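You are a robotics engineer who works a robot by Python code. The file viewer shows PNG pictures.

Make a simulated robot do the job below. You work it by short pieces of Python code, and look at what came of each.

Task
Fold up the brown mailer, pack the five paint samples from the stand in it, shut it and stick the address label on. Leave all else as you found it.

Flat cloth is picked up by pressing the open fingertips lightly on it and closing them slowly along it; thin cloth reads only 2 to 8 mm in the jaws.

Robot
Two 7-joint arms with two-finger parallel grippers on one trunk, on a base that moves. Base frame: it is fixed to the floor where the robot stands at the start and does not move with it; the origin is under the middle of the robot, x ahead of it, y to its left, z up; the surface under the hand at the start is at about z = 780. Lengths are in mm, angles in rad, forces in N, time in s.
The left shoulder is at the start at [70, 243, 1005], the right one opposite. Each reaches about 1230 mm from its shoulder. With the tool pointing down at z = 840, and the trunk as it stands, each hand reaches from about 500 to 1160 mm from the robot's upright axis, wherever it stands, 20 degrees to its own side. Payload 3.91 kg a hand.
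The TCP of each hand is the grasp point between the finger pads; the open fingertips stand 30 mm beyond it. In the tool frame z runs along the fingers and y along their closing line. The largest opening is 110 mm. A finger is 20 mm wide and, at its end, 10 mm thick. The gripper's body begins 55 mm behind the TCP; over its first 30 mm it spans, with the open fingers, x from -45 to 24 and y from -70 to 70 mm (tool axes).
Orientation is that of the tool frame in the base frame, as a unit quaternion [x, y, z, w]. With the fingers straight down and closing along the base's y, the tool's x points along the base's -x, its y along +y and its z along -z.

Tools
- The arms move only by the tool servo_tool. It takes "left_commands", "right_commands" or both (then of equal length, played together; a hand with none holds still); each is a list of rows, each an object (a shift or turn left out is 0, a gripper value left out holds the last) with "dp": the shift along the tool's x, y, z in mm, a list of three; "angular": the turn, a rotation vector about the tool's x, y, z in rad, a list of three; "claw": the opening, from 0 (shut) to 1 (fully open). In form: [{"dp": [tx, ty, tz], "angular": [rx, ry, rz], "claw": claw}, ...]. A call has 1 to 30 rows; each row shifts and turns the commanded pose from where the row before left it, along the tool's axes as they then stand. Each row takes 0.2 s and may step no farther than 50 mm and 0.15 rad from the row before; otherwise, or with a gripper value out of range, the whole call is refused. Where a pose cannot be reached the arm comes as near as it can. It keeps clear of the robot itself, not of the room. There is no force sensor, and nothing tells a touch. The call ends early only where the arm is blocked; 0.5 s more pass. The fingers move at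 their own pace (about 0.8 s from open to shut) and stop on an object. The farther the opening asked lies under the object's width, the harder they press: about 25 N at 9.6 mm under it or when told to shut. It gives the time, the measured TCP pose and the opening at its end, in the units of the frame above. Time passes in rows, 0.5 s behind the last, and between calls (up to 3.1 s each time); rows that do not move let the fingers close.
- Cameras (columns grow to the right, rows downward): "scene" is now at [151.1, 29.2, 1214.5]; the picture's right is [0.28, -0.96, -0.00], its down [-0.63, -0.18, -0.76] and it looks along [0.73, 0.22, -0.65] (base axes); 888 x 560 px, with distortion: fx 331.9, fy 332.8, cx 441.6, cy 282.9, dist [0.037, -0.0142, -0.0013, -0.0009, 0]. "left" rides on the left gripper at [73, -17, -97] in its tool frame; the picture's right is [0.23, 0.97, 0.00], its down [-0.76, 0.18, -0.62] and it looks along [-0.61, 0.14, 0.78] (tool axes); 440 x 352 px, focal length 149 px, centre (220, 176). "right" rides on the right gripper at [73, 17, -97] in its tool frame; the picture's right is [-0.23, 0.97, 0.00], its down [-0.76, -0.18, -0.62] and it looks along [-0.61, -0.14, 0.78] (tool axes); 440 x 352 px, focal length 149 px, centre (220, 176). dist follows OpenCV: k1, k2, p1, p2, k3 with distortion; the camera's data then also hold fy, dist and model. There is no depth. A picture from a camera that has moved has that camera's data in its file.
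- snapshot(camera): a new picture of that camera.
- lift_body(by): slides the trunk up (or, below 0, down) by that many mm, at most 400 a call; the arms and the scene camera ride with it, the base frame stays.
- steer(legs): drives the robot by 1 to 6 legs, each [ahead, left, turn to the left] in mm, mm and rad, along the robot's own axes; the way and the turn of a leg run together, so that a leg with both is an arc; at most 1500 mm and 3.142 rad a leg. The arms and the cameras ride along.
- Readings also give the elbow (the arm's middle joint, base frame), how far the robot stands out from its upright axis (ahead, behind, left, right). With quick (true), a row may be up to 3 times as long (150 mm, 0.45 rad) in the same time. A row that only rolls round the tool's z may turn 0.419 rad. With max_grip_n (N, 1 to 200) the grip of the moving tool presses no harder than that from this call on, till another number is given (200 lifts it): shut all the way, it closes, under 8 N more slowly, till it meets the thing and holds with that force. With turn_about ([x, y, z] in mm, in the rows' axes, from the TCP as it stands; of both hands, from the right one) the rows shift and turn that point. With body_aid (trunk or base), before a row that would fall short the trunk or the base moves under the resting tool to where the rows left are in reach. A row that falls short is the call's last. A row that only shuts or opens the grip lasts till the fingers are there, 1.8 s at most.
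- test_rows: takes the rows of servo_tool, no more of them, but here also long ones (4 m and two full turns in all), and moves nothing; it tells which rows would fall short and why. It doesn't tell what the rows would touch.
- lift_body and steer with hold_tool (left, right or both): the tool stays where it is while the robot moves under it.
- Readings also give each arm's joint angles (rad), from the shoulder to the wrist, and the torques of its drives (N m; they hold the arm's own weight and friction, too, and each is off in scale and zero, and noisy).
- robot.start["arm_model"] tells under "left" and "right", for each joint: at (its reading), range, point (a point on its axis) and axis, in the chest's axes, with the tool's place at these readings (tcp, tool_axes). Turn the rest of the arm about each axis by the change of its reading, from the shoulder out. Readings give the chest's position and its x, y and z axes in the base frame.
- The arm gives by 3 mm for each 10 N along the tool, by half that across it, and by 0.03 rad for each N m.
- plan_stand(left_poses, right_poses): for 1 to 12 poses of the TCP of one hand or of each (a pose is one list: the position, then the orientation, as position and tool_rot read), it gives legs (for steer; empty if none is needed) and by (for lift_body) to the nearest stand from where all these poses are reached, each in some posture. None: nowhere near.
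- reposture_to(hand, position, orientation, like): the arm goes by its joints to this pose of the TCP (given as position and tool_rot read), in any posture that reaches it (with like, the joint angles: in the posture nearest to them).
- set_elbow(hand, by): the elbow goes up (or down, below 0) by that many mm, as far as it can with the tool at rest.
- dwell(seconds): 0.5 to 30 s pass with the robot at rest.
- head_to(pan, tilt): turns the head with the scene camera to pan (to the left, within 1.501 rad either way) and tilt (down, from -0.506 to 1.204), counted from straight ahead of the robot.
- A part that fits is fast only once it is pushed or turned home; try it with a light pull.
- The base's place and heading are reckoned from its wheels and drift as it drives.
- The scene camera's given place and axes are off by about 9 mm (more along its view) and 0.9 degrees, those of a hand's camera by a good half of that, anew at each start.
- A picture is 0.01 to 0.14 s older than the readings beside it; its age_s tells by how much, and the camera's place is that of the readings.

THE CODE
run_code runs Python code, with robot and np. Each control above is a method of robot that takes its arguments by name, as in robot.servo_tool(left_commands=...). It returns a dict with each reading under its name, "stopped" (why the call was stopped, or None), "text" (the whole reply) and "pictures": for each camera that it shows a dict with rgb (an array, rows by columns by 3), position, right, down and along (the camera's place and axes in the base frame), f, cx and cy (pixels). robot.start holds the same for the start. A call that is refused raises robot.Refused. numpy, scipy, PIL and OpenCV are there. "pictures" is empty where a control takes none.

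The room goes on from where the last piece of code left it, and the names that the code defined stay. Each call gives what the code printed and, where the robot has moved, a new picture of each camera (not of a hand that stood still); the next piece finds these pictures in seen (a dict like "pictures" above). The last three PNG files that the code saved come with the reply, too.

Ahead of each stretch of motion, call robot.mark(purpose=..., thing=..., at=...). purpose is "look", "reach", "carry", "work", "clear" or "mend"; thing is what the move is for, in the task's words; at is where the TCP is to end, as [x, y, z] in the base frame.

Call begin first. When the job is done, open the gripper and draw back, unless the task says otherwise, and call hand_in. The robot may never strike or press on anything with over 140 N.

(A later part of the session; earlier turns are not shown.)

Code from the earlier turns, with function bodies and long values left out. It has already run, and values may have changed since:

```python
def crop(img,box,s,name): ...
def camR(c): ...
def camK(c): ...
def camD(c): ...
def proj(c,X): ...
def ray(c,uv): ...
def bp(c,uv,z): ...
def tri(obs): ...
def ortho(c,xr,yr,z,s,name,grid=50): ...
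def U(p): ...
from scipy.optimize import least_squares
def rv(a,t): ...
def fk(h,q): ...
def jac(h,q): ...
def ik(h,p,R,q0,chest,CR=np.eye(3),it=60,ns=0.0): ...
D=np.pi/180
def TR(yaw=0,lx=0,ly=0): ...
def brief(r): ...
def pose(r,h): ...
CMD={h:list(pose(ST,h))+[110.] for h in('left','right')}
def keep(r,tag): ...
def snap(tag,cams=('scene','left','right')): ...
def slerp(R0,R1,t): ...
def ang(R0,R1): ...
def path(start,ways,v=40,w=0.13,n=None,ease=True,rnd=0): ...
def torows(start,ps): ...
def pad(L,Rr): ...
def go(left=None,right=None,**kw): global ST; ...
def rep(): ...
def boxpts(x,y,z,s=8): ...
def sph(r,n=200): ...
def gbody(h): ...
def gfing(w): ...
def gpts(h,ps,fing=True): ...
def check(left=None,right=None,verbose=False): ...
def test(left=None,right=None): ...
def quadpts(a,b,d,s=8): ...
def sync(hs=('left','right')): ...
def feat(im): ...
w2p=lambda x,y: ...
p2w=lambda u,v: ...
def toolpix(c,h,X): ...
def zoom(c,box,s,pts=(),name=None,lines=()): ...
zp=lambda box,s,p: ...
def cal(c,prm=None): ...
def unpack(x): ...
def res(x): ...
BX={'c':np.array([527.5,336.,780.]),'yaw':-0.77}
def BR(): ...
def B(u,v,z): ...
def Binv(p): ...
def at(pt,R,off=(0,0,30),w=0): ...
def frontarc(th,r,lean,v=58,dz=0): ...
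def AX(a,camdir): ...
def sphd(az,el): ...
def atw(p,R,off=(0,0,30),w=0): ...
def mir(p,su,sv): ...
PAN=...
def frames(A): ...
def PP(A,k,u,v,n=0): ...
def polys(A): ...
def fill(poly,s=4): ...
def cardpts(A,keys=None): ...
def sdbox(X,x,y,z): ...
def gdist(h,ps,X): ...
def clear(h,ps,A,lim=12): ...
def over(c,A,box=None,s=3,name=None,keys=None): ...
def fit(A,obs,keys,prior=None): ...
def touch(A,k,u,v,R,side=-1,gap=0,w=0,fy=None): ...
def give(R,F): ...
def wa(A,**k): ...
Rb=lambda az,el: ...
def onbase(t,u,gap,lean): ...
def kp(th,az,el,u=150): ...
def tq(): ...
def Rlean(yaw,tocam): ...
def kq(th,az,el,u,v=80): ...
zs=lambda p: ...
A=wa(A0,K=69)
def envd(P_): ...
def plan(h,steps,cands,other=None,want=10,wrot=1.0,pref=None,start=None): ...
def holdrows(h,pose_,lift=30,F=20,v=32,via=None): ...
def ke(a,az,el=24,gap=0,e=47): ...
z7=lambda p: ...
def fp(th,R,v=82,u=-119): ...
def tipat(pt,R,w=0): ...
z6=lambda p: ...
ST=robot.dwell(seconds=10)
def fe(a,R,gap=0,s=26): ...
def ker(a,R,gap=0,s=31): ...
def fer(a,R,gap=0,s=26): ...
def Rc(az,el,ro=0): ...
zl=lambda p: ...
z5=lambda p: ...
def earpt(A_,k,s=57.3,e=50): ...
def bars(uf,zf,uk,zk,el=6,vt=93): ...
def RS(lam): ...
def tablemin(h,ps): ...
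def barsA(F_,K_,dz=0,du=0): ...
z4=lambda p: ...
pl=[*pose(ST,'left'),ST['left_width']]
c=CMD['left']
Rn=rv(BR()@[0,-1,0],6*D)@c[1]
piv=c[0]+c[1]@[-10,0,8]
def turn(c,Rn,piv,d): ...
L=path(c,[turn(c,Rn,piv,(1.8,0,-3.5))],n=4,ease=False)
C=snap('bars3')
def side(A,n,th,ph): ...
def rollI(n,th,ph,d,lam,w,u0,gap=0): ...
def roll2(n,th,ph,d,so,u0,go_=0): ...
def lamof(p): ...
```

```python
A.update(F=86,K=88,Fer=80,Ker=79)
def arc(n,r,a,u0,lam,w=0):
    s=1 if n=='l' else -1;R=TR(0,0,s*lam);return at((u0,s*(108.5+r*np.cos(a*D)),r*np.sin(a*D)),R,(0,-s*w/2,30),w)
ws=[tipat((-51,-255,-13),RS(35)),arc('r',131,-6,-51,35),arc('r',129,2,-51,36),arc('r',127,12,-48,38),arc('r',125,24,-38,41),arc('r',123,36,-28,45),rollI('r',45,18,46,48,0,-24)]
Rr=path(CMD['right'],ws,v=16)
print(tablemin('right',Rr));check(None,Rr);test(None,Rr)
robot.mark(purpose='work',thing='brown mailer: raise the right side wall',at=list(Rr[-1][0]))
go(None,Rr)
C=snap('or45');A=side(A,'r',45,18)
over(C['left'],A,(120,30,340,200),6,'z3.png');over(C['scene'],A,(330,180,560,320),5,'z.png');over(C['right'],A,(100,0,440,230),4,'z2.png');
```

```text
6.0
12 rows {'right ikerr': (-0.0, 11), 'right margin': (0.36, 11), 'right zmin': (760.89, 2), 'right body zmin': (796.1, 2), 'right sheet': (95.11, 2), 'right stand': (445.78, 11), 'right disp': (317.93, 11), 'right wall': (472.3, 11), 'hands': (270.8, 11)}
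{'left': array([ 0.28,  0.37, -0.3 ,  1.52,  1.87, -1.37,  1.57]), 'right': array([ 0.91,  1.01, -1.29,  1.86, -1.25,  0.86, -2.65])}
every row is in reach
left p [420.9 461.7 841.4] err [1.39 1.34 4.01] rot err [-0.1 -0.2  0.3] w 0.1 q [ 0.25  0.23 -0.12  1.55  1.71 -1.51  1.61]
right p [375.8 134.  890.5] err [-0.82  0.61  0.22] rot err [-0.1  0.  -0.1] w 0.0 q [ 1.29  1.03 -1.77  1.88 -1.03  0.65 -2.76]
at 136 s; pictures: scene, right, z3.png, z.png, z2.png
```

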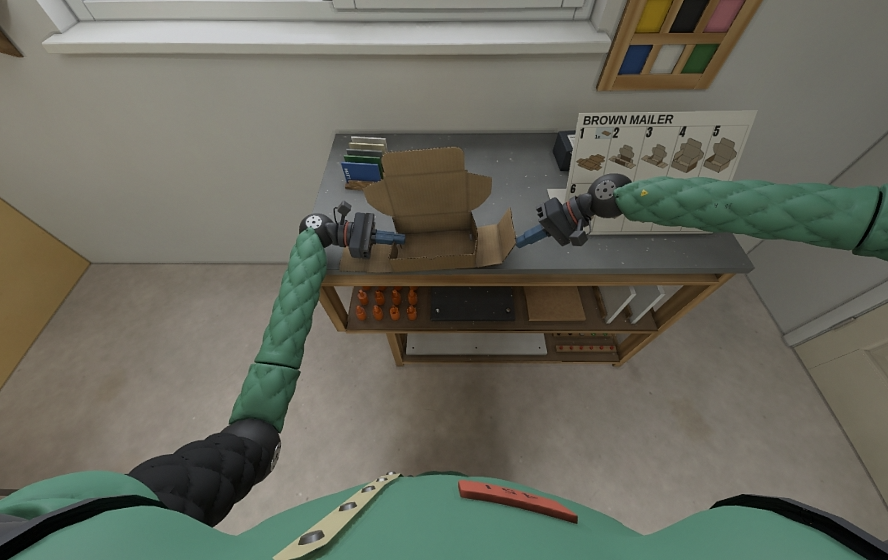

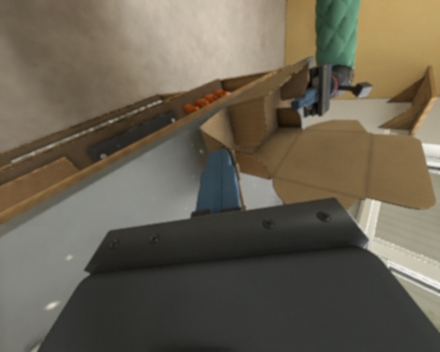

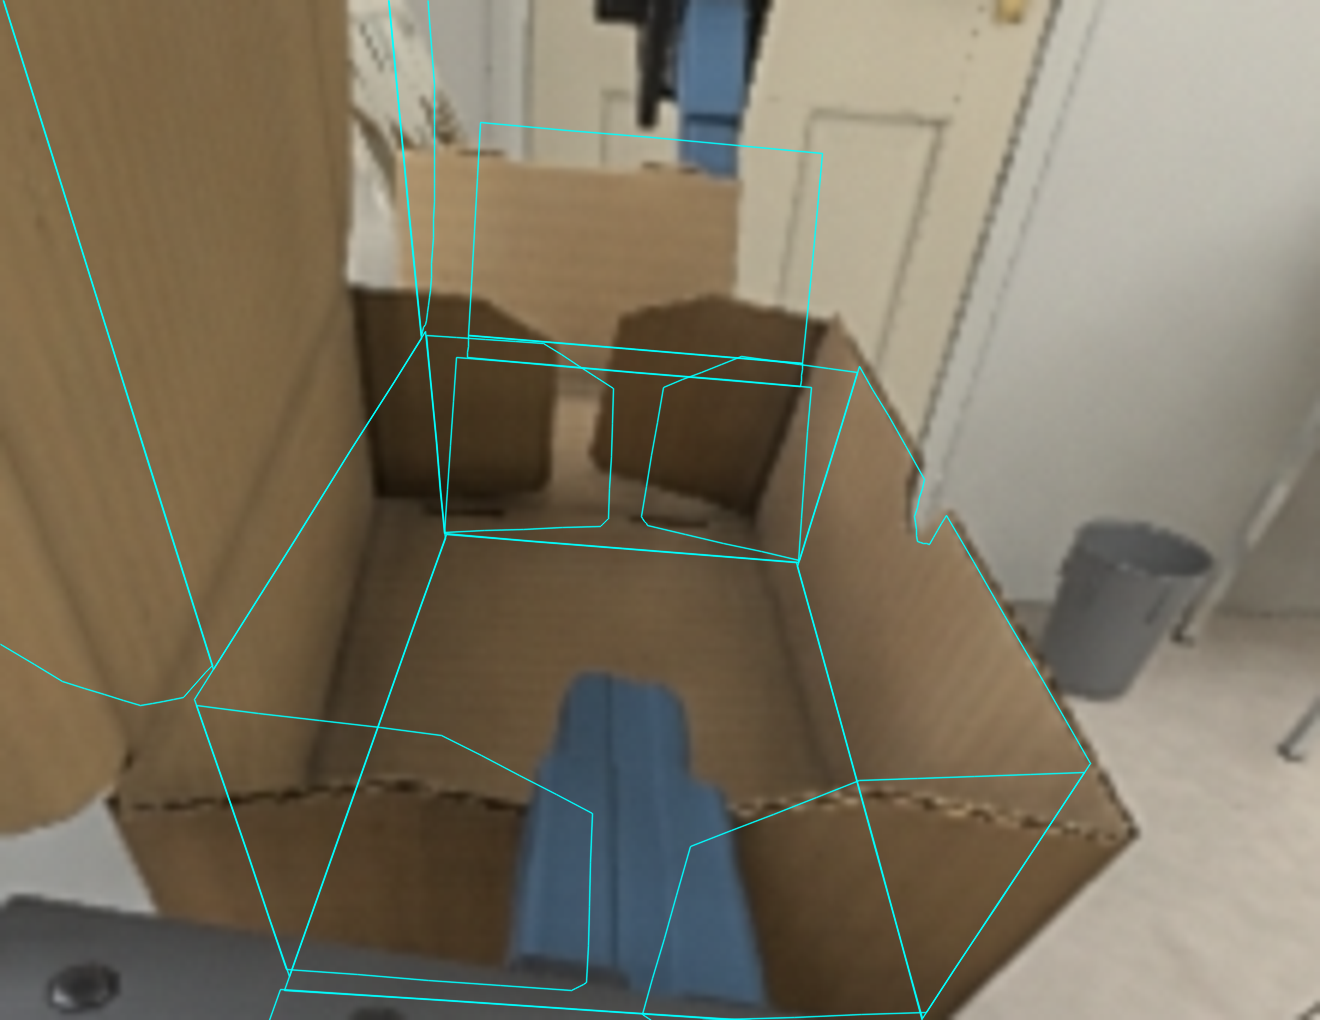

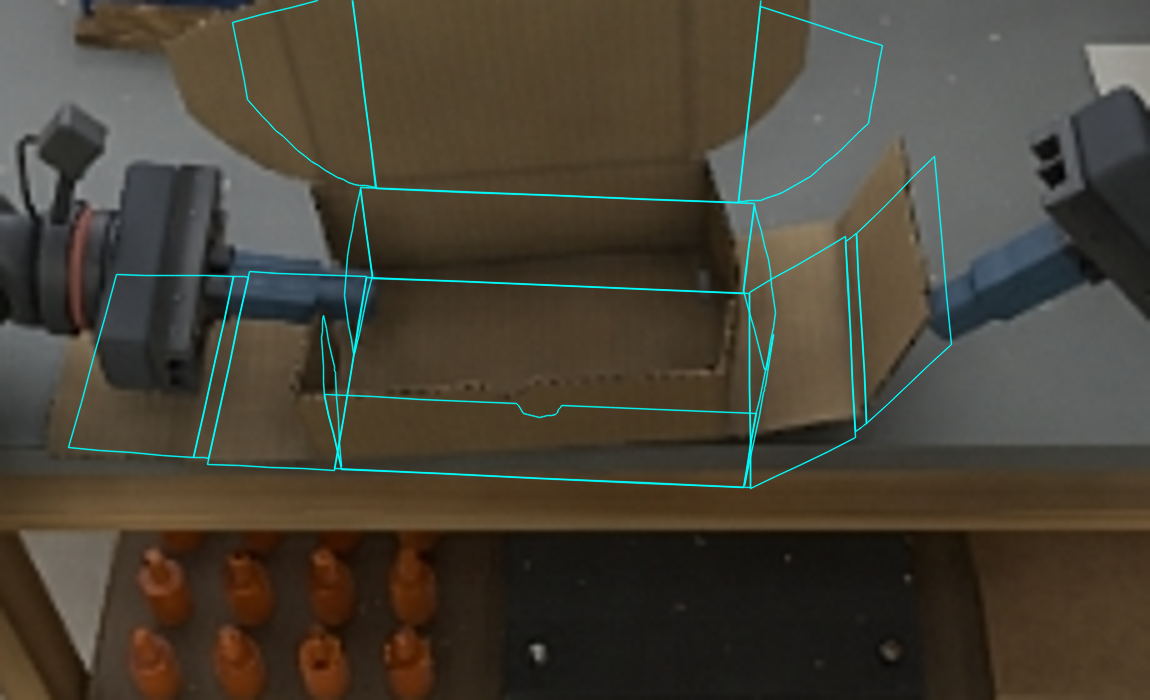

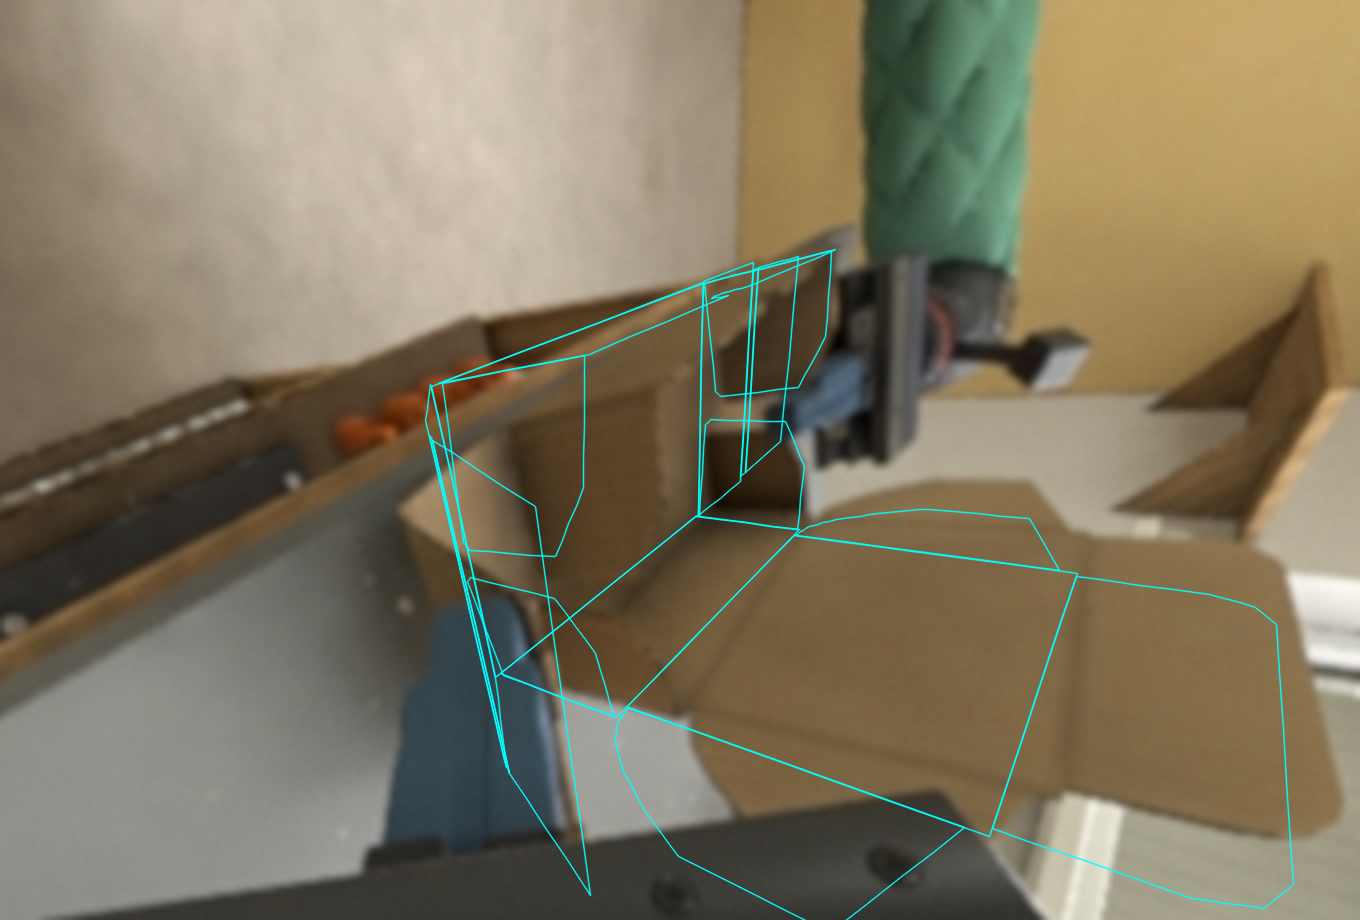

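```python
def frames(A):
    R=BR();p=BX['c']+[0,0,1.1]
    if A.get('tilt'):
        Rt=rv([0,-1,0],A['tilt']*D);o=np.array([364,0,780.2]);R=Rt@R;p=Rt@(p-o)+o
    if A.get('roll'):
        s=np.sign(A['roll']);o=B(0,108.5*s,0);Rt=rv(BR()@[-1,0,0],A['roll']*D);R=Rt@R;p=Rt@(p-o)+o
    T={'base':(R,p)}
    for k,(par,o,ax,_) in PAN.items():
        if par: Rp,pp=T[par];Ri=rv(ax,A[k]*D);o=np.array([*o,0.]);T[k]=(Rp@Ri,Rp@(o-Ri@o)+pp)
    return T
A['roll']=3.
z6=lambda p:zp((120,30),6,p);z4=lambda p:zp((100,0),4,p)
S,Lc,Rc_=C['scene'],C['left'],C['right']
fit(A,[(Lc,'F',-135.3,105,z6((1136,833))),(Lc,'F',-135.3,-105,z6((836,316))),(Lc,'K',134.7,105,z6((108,800))),(Lc,'K',134.7,-105,z6((350,286))),(Lc,'base',66.7,-105,z6((376,497))),(Lc,'base',-66.7,-105,z6((755,515))),(Lc,'ir',61,-250,z6((394,149))),(Lc,'ir',-61,-250,z6((738,180))),
(S,'ir',61,-250,z5((902,138))),(S,'ir',-61,-250,z5((930,320))),(S,'or',-67.5,-175.5,z5((860,415))),(S,'or',67.5,-175.5,z5((835,222))),(S,'base',-66.7,-108,z5((735,438))),(S,'base',-66.7,108,z5((322,458))),(S,'il',-61,250,z5((47,456))),(S,'dl',238,156.5,z5((165,45))),(S,'F',-135.3,-105,z5((722,368))),
(Rc_,'or',-67.5,-175.5,z4((400,510))),(Rc_,'lid',264.5,-96.5,z4((1065,795))),(Rc_,'lid',264.5,96.5,z4((1075,533)))],['x','y','yaw','roll','F','K','or','sr','ir'])
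over(C['left'],A,(120,30,340,200),5,'z3.png');over(C['scene'],A,(330,180,560,320),5,'z.png');
```

```text
{'x': 425.7, 'y': 357.8, 'yaw': 0.5, 'roll': 4.7, 'F': 79.3, 'K': 91.5, 'or': 8.4, 'sr': 44.1, 'ir': 15.8} res [-0.8 -0.1  1.1  0.4  0.5 -0.   0.  -0.8 -0.5  2.  -0.   2.4  1.1  1.   1.1  0.5 -0.2 -1.1  0.3 -1.4  0.2  0.   0.  -0.2 -1.2 -1.  -1.  -0.3  1.4
  1.3 -0.3 -1.5  0.4  0.5  0.3  0.2  0.7  1.   4.3 -0.1]
at 136 s; pictures: z3.png, z.png
```

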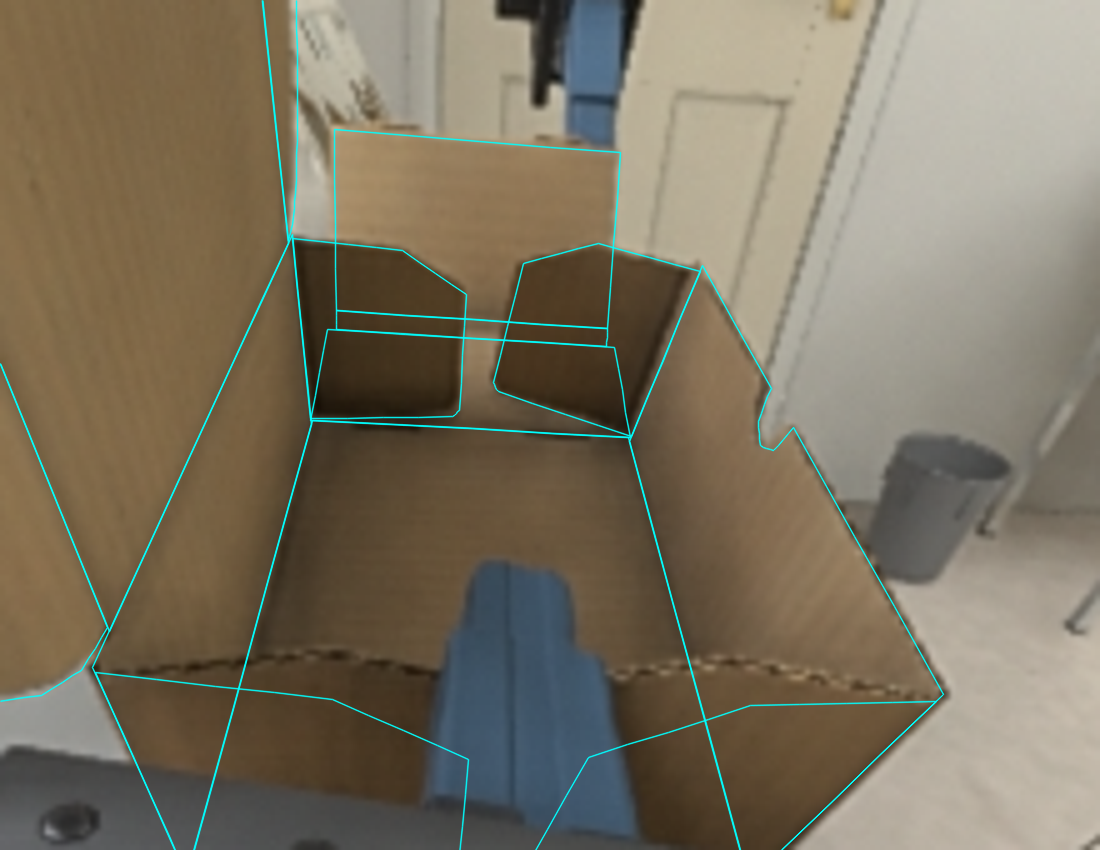

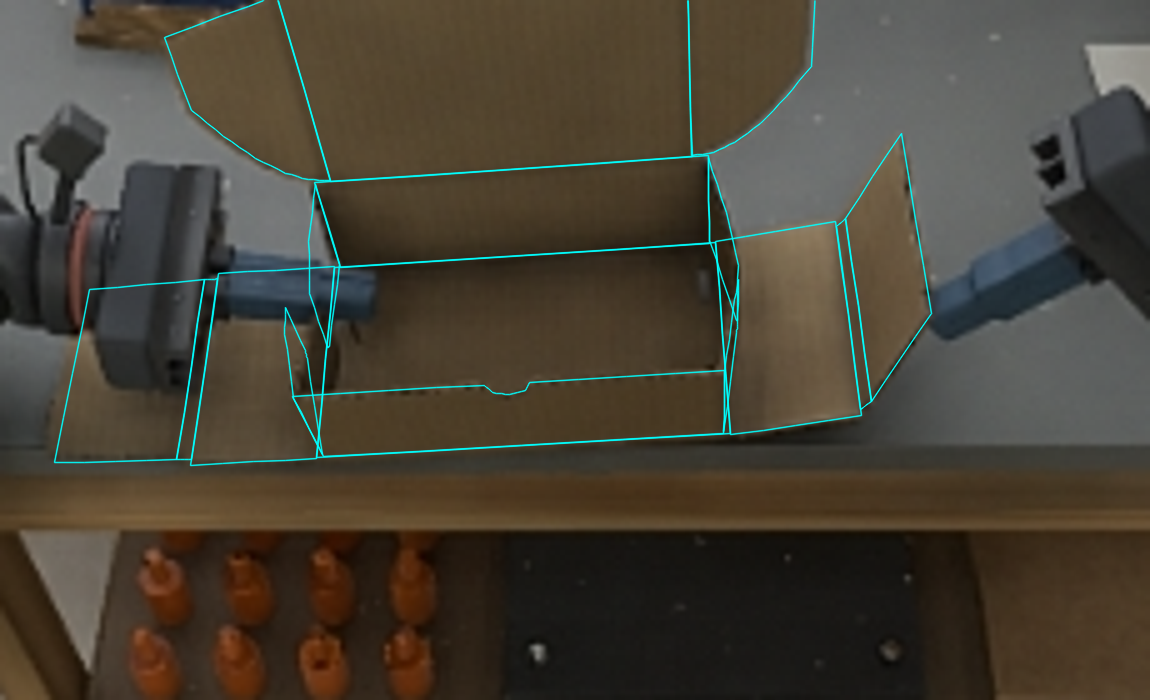

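```python
A_now=dict(A);A=wa(side(A,'r',3,25),roll=0,F=76,K=70,Fel=92,Kel=98)
c=CMD['right']
Rr=path(c,[rollI('r',5,45,52,48,0,-42,gap=1),rollI('r',3,28,54,50,0,-30,gap=2),rollI('r',0,24,54,52,0,-12,gap=2)],v=12)
print([Binv(p[0]+p[1][:,2]*30) for p in Rr[-1:]],tablemin('right',Rr))
HL=at((5,10,2.3),Rb(90,73),(-10,0,30),76)
c=CMD['left']
Lh=[c]*(len(Rr)-2)+path(c,[(c[0]+[0,0,8],c[1],10),(c[0]+[3,0,24],c[1],25)],n=3,ease=False)
Lh+=path(Lh[-1],[(B(5,95,135),slerp(c[1],HL[1],.45),50),(HL[0]+[0,8,80],HL[1],76),(HL[0]+[0,0,16],HL[1],76)],v=32,w=0.14,rnd=14)
H_=[HL[0]+give(HL[1],(0,0,-24)),HL[1],76];Lh+=[[HL[0]+[0,0,6],HL[1],76],HL,[(HL[0]+H_[0])/2,HL[1],76],H_]
print([clear('left',p,A,9) for p in Lh[len(Rr):]]);check(Lh,Rr)
robot.mark(purpose='mend',thing='brown mailer: hold the base to crease the right wall',at=list(H_[0]))
go(Lh,Rr)
C=snap('rehold')
over(C['left'],A,(0,0,440,230),3,'z3.png');over(C['scene'],A,(330,180,560,320),5,'z.png');over(C['right'],A,(100,0,440,230),4,'z2.png');
```

```text
[array([ -12.02, -238.44,   14.42])] 6.7
[{'f:Fel': -0.4, 'f:Kel': 6.0}, {'f:Fel': 3.3}, {}, {}, {}, {}, {}, {}, {}, {}, {}, {}, {}, {}, {'f:base': 7.4}, {'f:base': 1.9}, {'f:base': -1.6}, {'f:base': -3.8}]
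29 rows {'left ikerr': (-0.0, 28), 'left margin': (0.45, 21), 'left zmin': (750.96, 0), 'left body zmin': (788.4, 8), 'left sheet': (300.65, 28), 'left stand': (165.02, 11), 'left disp': (434.97, 28), 'left wall': (411.44, 20), 'right ikerr': (-0.0, 28), 'right margin': (0.15, 10), 'right zmin': (786.74, 10), 'right body zmin': (791.79, 10), 'right sheet': (20.51, 10), 'right stand': (446.55, 0), 'right disp': (262.06, 10), 'right wall': (452.04, 10), 'hands': (202.33, 28)}
{'left': array([ 0.71,  0.47, -0.98,  1.67,  1.01, -1.48,  2.49]), 'right': array([ 0.46,  0.79, -0.69,  1.64, -1.41,  1.16, -2.82])}
left p [432.  369.  813.5] err [1.33 2.95 6.28] rot err [0.1 0.1 0.1] w 76.4 q [ 0.53  0.33 -0.69  1.7   0.82 -1.68  2.36]
right p [415.6  94.5 811.7] err [-0.08 -1.14 -1.39] rot err [-0.2 -0.1  0.1] w 0.0 q [ 0.99  0.98 -1.49  1.66 -0.96  0.78 -3.  ]
at 142 s; pictures: scene, right, left, z3.png, z.png, z2.png
```

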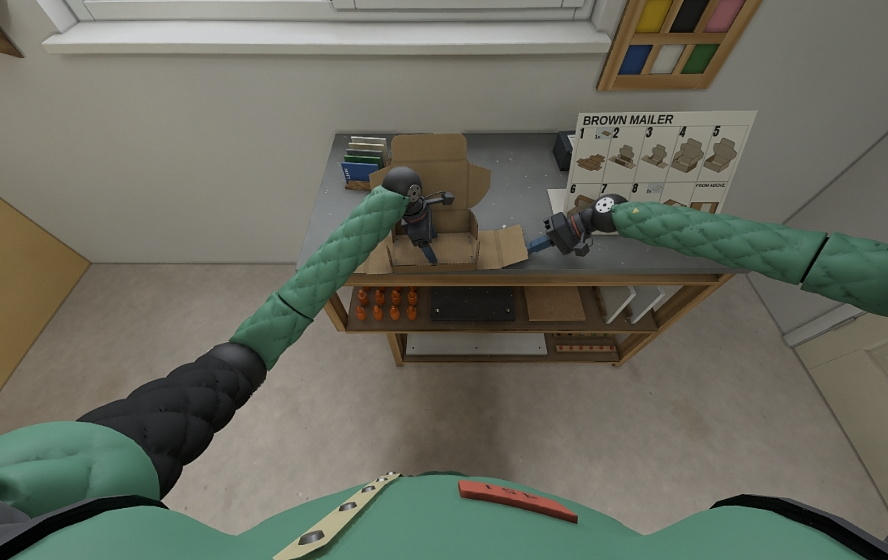

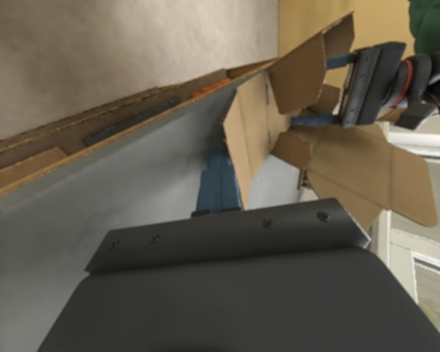

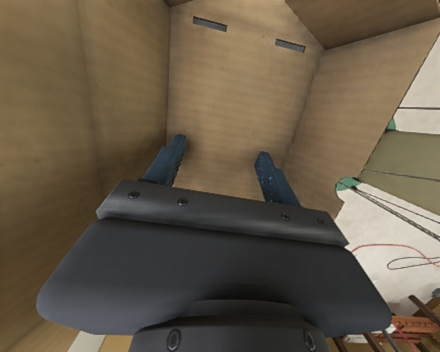

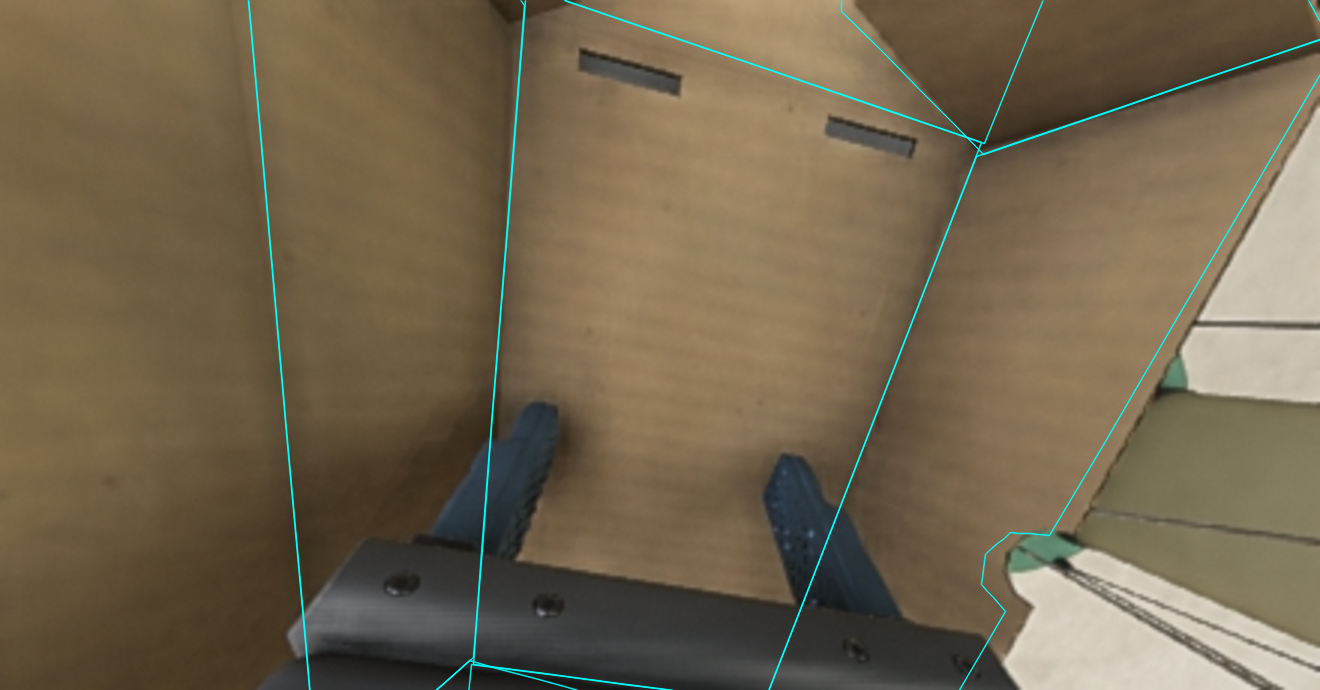

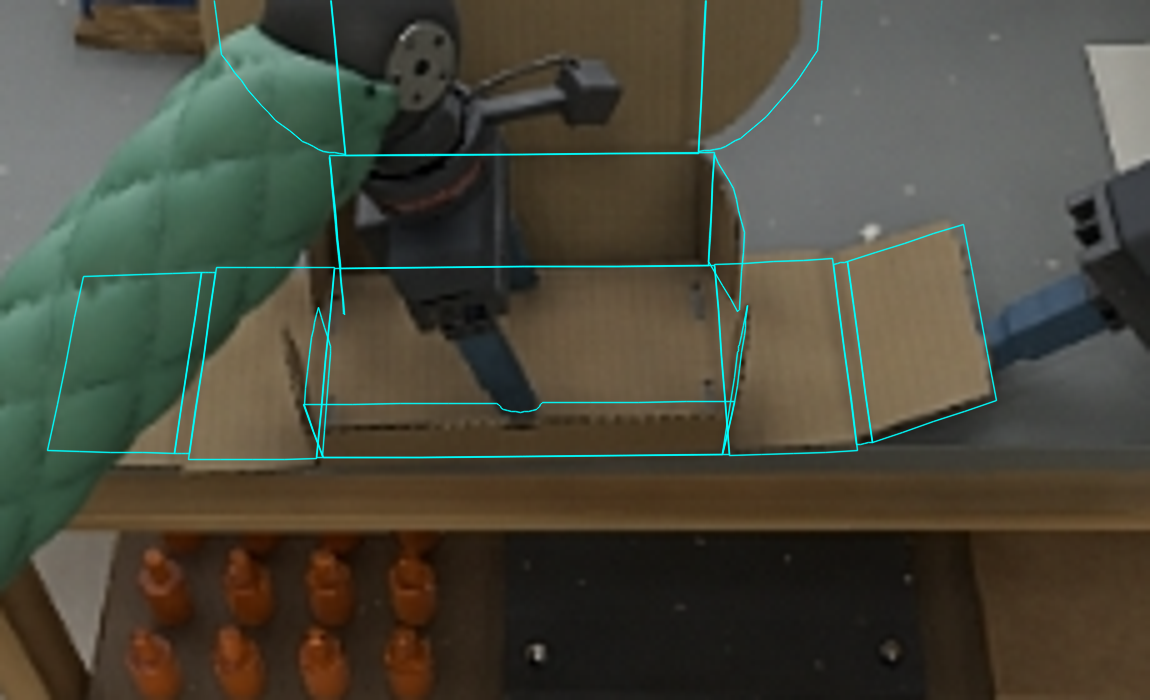

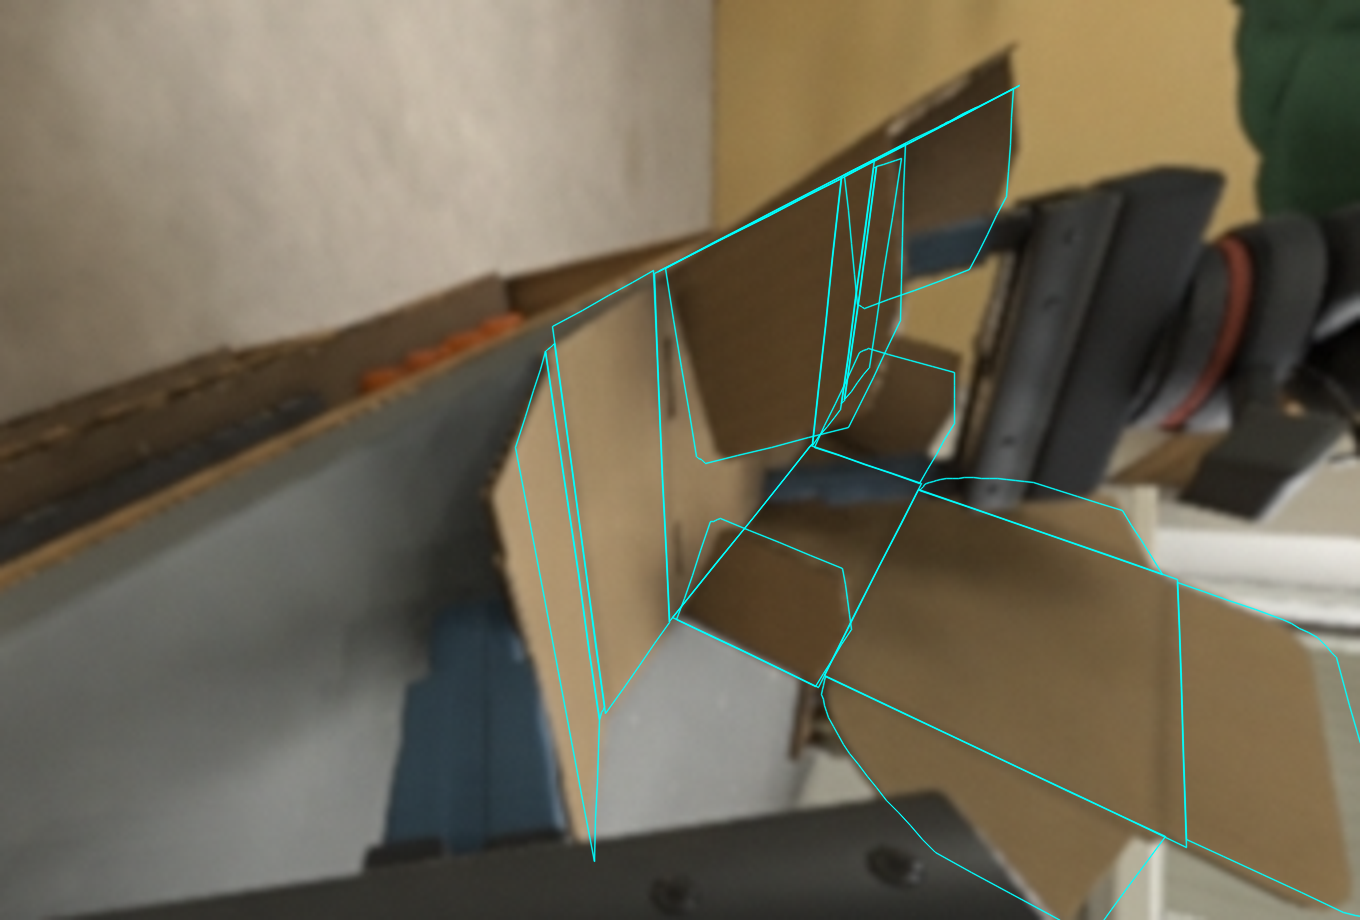

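```python
S,Lc,Rc_=C['scene'],C['left'],C['right']
A['F']=70;A['K']=65
fit(A,[(Lc,'base',-66.7,-105,zl((978,157))),(Lc,'base',66.7,-105,zl((512,20))),(Lc,'F',-135.3,-11,zl((1078,540))),
(S,'ir',61,-250,z5((955,220))),(S,'ir',-61,-250,z5((994,396))),(S,'or',-67.5,-175.5,z5((853,443))),(S,'or',67.5,-175.5,z5((828,248))),(S,'base',-66.7,-108,z5((725,452))),(S,'base',-66.7,108,z5((318,464))),(S,'ol',-67.5,175.5,z5((183,469))),(S,'F',-135.3,-11,z5((538,419))),(S,'K',134.7,-105,z5((703,148))),
(Rc_,'ir',-61,-250,z4((494,490))),(Rc_,'or',-67.5,-175.5,z4((553,330))),(Rc_,'F',-135.3,105,z4((1016,44))),(Rc_,'lid',264.5,-96.5,z4((1167,838))),(Rc_,'K',134.7,-105,z4((812,685)))],['x','y','yaw','F','K','or','sr'])
fit(A,[(S,'Fel',-117,167,z5((284,330))),(Rc_,'Fer',-70,-166,z4((720,459))),(Rc_,'Ker',70,-166,z4((728,535)))],['Fel','Fer','Ker'])
over(C['scene'],A,(330,180,560,320),5,'z.png')
def rollX(n,th,ph,s_,lam,u0,gap=0):
    s=1 if n=='l' else -1;return touch(side(A,n,th,ph),'o'+n,u0,s*(108.5+s_),TR(0,0,s*lam),gap=gap)
ws=[rollI('r',5,26,50,50,0,-14),rollI('r',15,26,46,50,0,-15),rollI('r',28,24,36,50,0,-16),rollI('r',42,22,20,50,0,-17),rollX('r',58,15,62,50,-18),rollX('r',72,15,55,48,-18),rollX('r',84,15,52,46,-18),rollX('r',92,15,52,45,-18)]
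for p in ws: print(Binv(p[0]+p[1][:,2]*30),end=' ')
Rr=path(CMD['right'],ws,v=13);print(tablemin('right',Rr));check(None,Rr);test(None,Rr)
```

```text
{'x': 424.5, 'y': 360.0, 'yaw': 2.1, 'F': 67.7, 'K': 68.3, 'or': 3.2, 'sr': 7.9} res [-2.7 -0.6  1.2  1.3 -1.2 -1.5  0.3  0.5  0.4  0.1  0.6  0.2 -0.7  1.   0.4 -0.2 -0.4 -0.   0.6  0.   0.9  0.8  0.3  0.1  0.  -1.6  0.6  3.1  1.
 -0.4  0.3  1.4  1.5  0.4]
{'Fel': 78.6, 'Fer': 76.6, 'Ker': 74.4} res [-0.2 -1.5 -0.  -0.1 -3.2 -0.9]
[ -14.11 -231.51   26.89] [ -15.11 -221.66   44.59] [ -16.11 -203.33   59.11] [ -17.11 -179.66   64.46] [ -18.   -149.73   48.45] [ -18.   -134.19   50.58] [ -18.   -122.15   51.95] [ -18.   -114.19   53.33] 9.9
15 rows {'right ikerr': (-0.0, 14), 'right margin': (0.04, 0), 'right zmin': (789.9, 0), 'right body zmin': (795.85, 0), 'right sheet': (21.69, 0), 'right stand': (354.16, 14), 'right disp': (261.57, 1), 'right wall': (439.16, 5), 'hands': (67.5, 14)}
{'left': array([ 0.6 ,  0.4 , -0.82,  1.67,  0.91, -1.58,  2.42]), 'right': array([ 1.  ,  0.84, -1.42,  1.76, -1.38,  0.8 , -2.51])}
every row is in reach
at 142 s; pictures: scene, z.png
```

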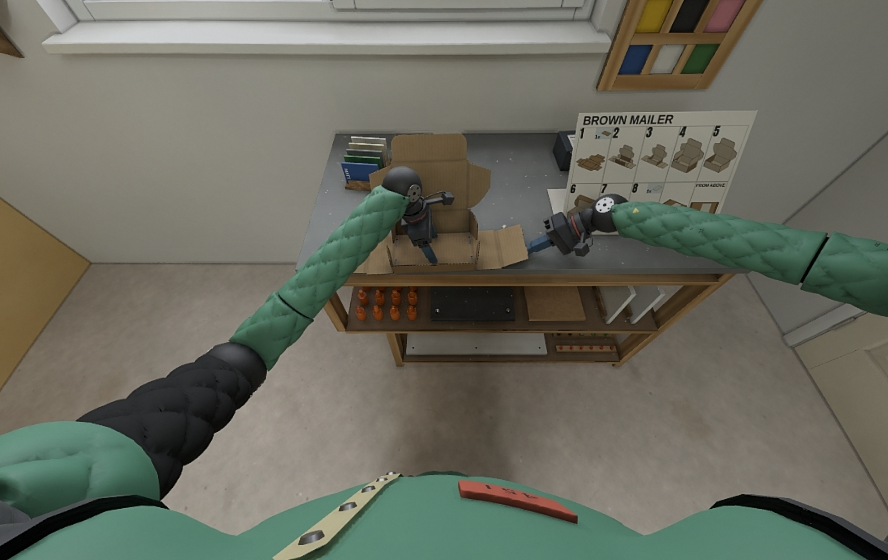

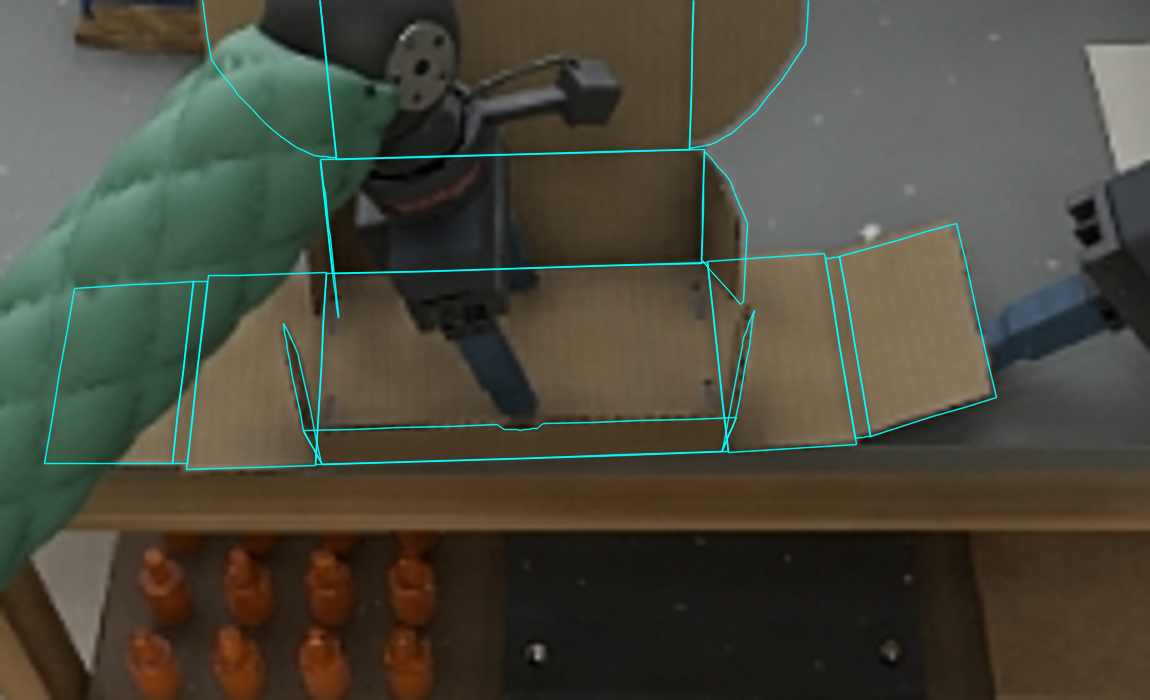

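```python
ws=[tipat((-14,-y,z),RS(l)) for y,z,l in[(233,28,50),(221,42,50),(200,44,49),(176,40,48),(156,39,47),(140,43,46)]]+[rollX('r',84,15,52,45,-16),rollX('r',92.5,15,52,44,-16)]
Rr=path(CMD['right'],ws,v=13,rnd=6);test(None,Rr)
robot.mark(purpose='work',thing='brown mailer: crease the right side wall upright',at=list(Rr[-1][0]))
go(None,Rr)
C=snap('or92');A=side(A,'r',90,15);A.update(Fer=90,Ker=90)
over(C['left'],A,(0,0,440,230),3,'z3.png');over(C['scene'],A,(330,180,560,320),5,'z.png');over(C['right'],A,(100,0,440,230),4,'z2.png');
```

```text
every row is in reach
left p [432.  368.9 813.5] err [1.33 2.85 6.28] rot err [0.1 0.1 0.1] w 76.4 q [ 0.53  0.33 -0.69  1.7   0.82 -1.68  2.36]
right p [412.5 223.7 855.8] err [-0.27 -1.14  0.64] rot err [0.3 0.1 0. ] w 0.0 q [ 1.18  0.85 -1.65  1.78 -1.28  0.69 -2.52]
at 145 s; pictures: scene, right, z3.png, z.png, z2.png
```

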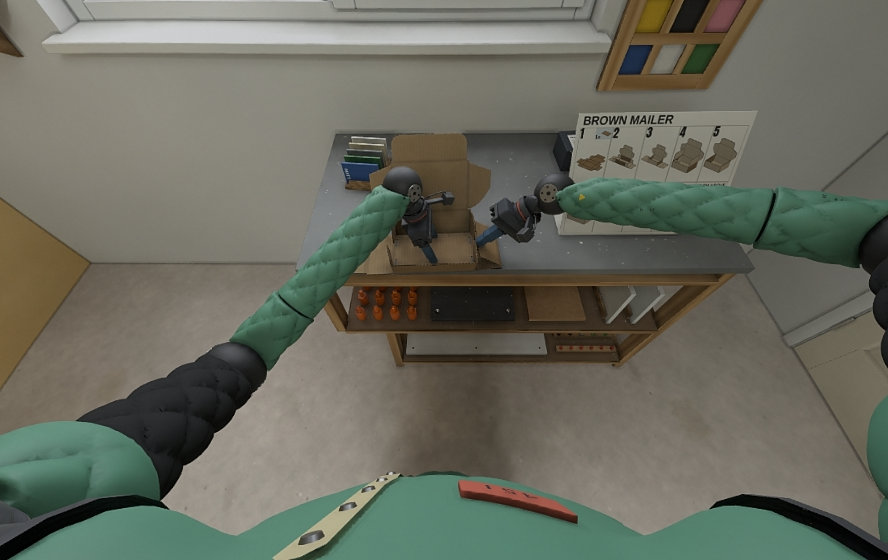

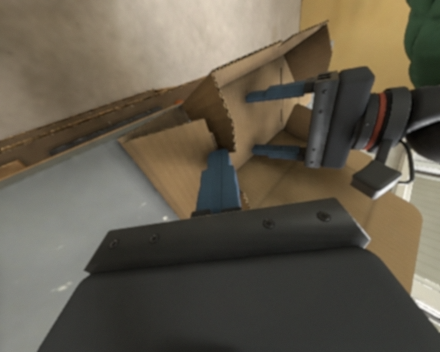

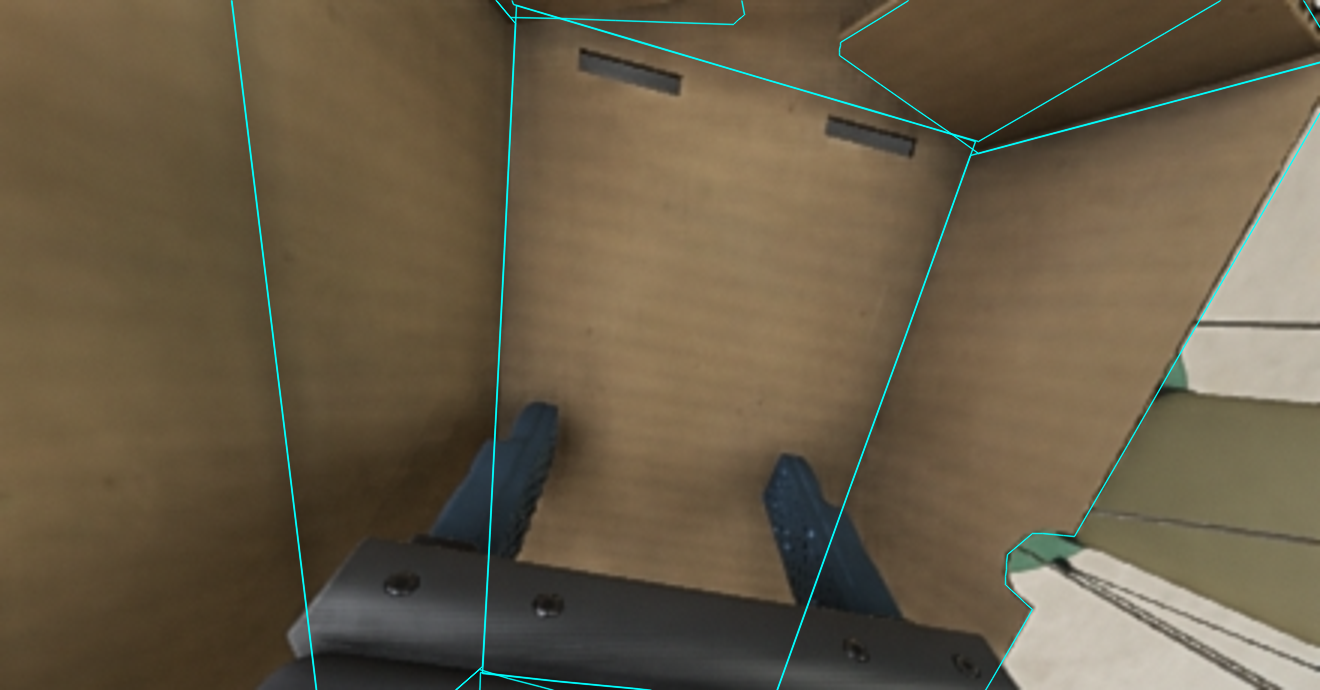

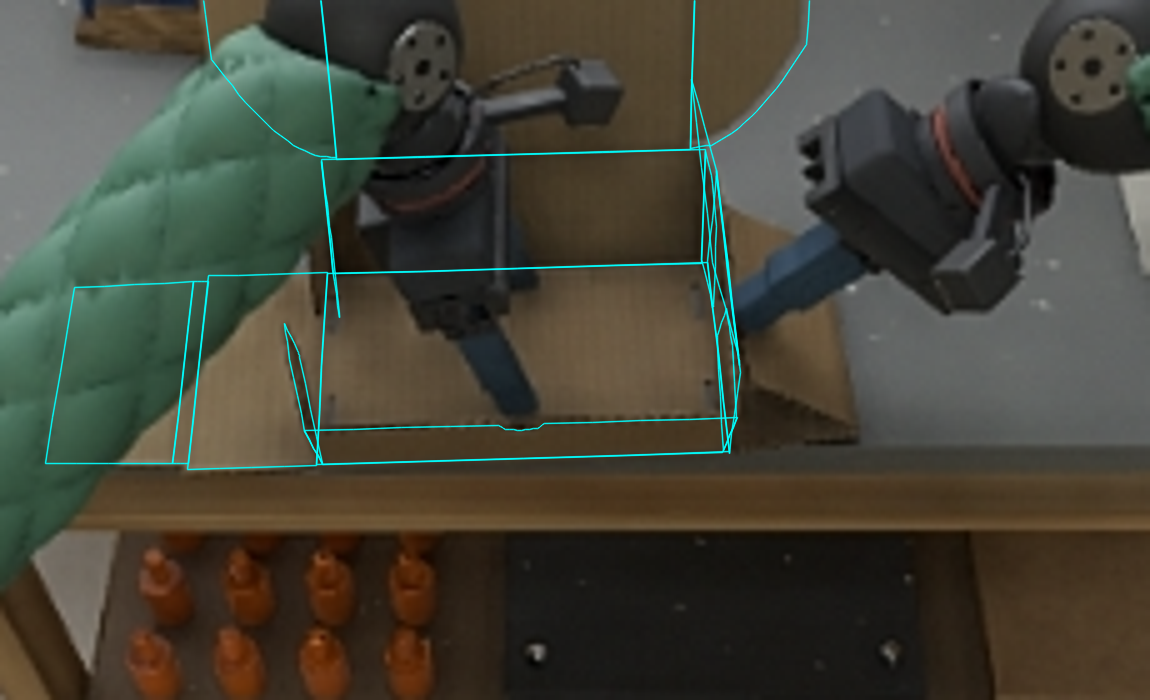

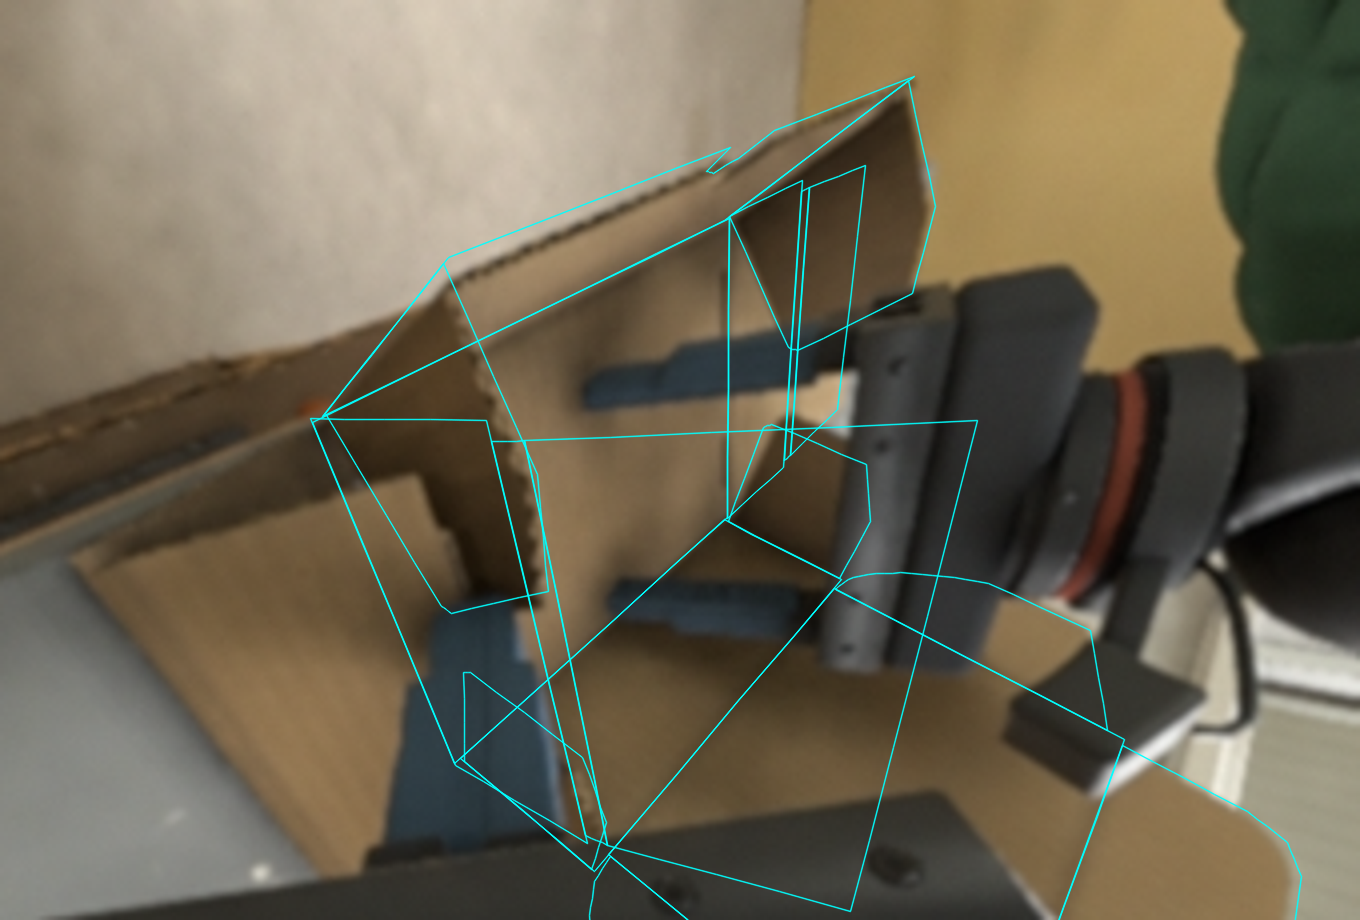

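```python
A=side(A,'r',4,75);A.update(Fer=77,Ker=76)
ws=[tipat((-16,-135,62),RS(42)),tipat((-16,-165,72),RS(38)),tipat((-14,-195,76),RS(30)),tipat((-12,-205,98),RS(20),50)]
ws[1][2]=0;ws[2][2]=0
Rr=path(CMD['right'],ws,v=17,rnd=8);check(None,Rr)
robot.mark(purpose='mend',thing='brown mailer: pinch the right inner panel',at=list(Rr[-1][0]))
go(None,Rr)
C=snap('irfree')
over(C['scene'],A,(430,200,560,300),8,'z.png');over(C['right'],A,(100,0,440,230),4,'z2.png');
```

```text
9 rows {'right ikerr': (-0.0, 8), 'right margin': (0.47, 1), 'right zmin': (828.65, 0), 'right body zmin': (848.92, 0), 'right sheet': (92.06, 5), 'right stand': (354.23, 0), 'right disp': (285.03, 5), 'right wall': (422.27, 8), 'hands': (69.47, 0)}
{'left': array([ 0.58,  0.38, -0.78,  1.67,  0.88, -1.6 ,  2.4 ]), 'right': array([ 1.25,  0.89, -1.58,  1.83, -1.61,  1.11, -2.28])}
left p [432.  368.9 813.5] err [1.33 2.85 6.28] rot err [0.1 0.1 0.1] w 76.4 q [ 0.54  0.33 -0.69  1.7   0.82 -1.68  2.36]
right p [420.9 143.6 907. ] err [ 0.34 -0.82  0.61] rot err [ 0.   0.  -0.2] w 50.2 q [ 1.41  0.89 -1.77  1.85 -1.54  1.   -2.27]
at 148 s; pictures: scene, right, z.png, z2.png
```

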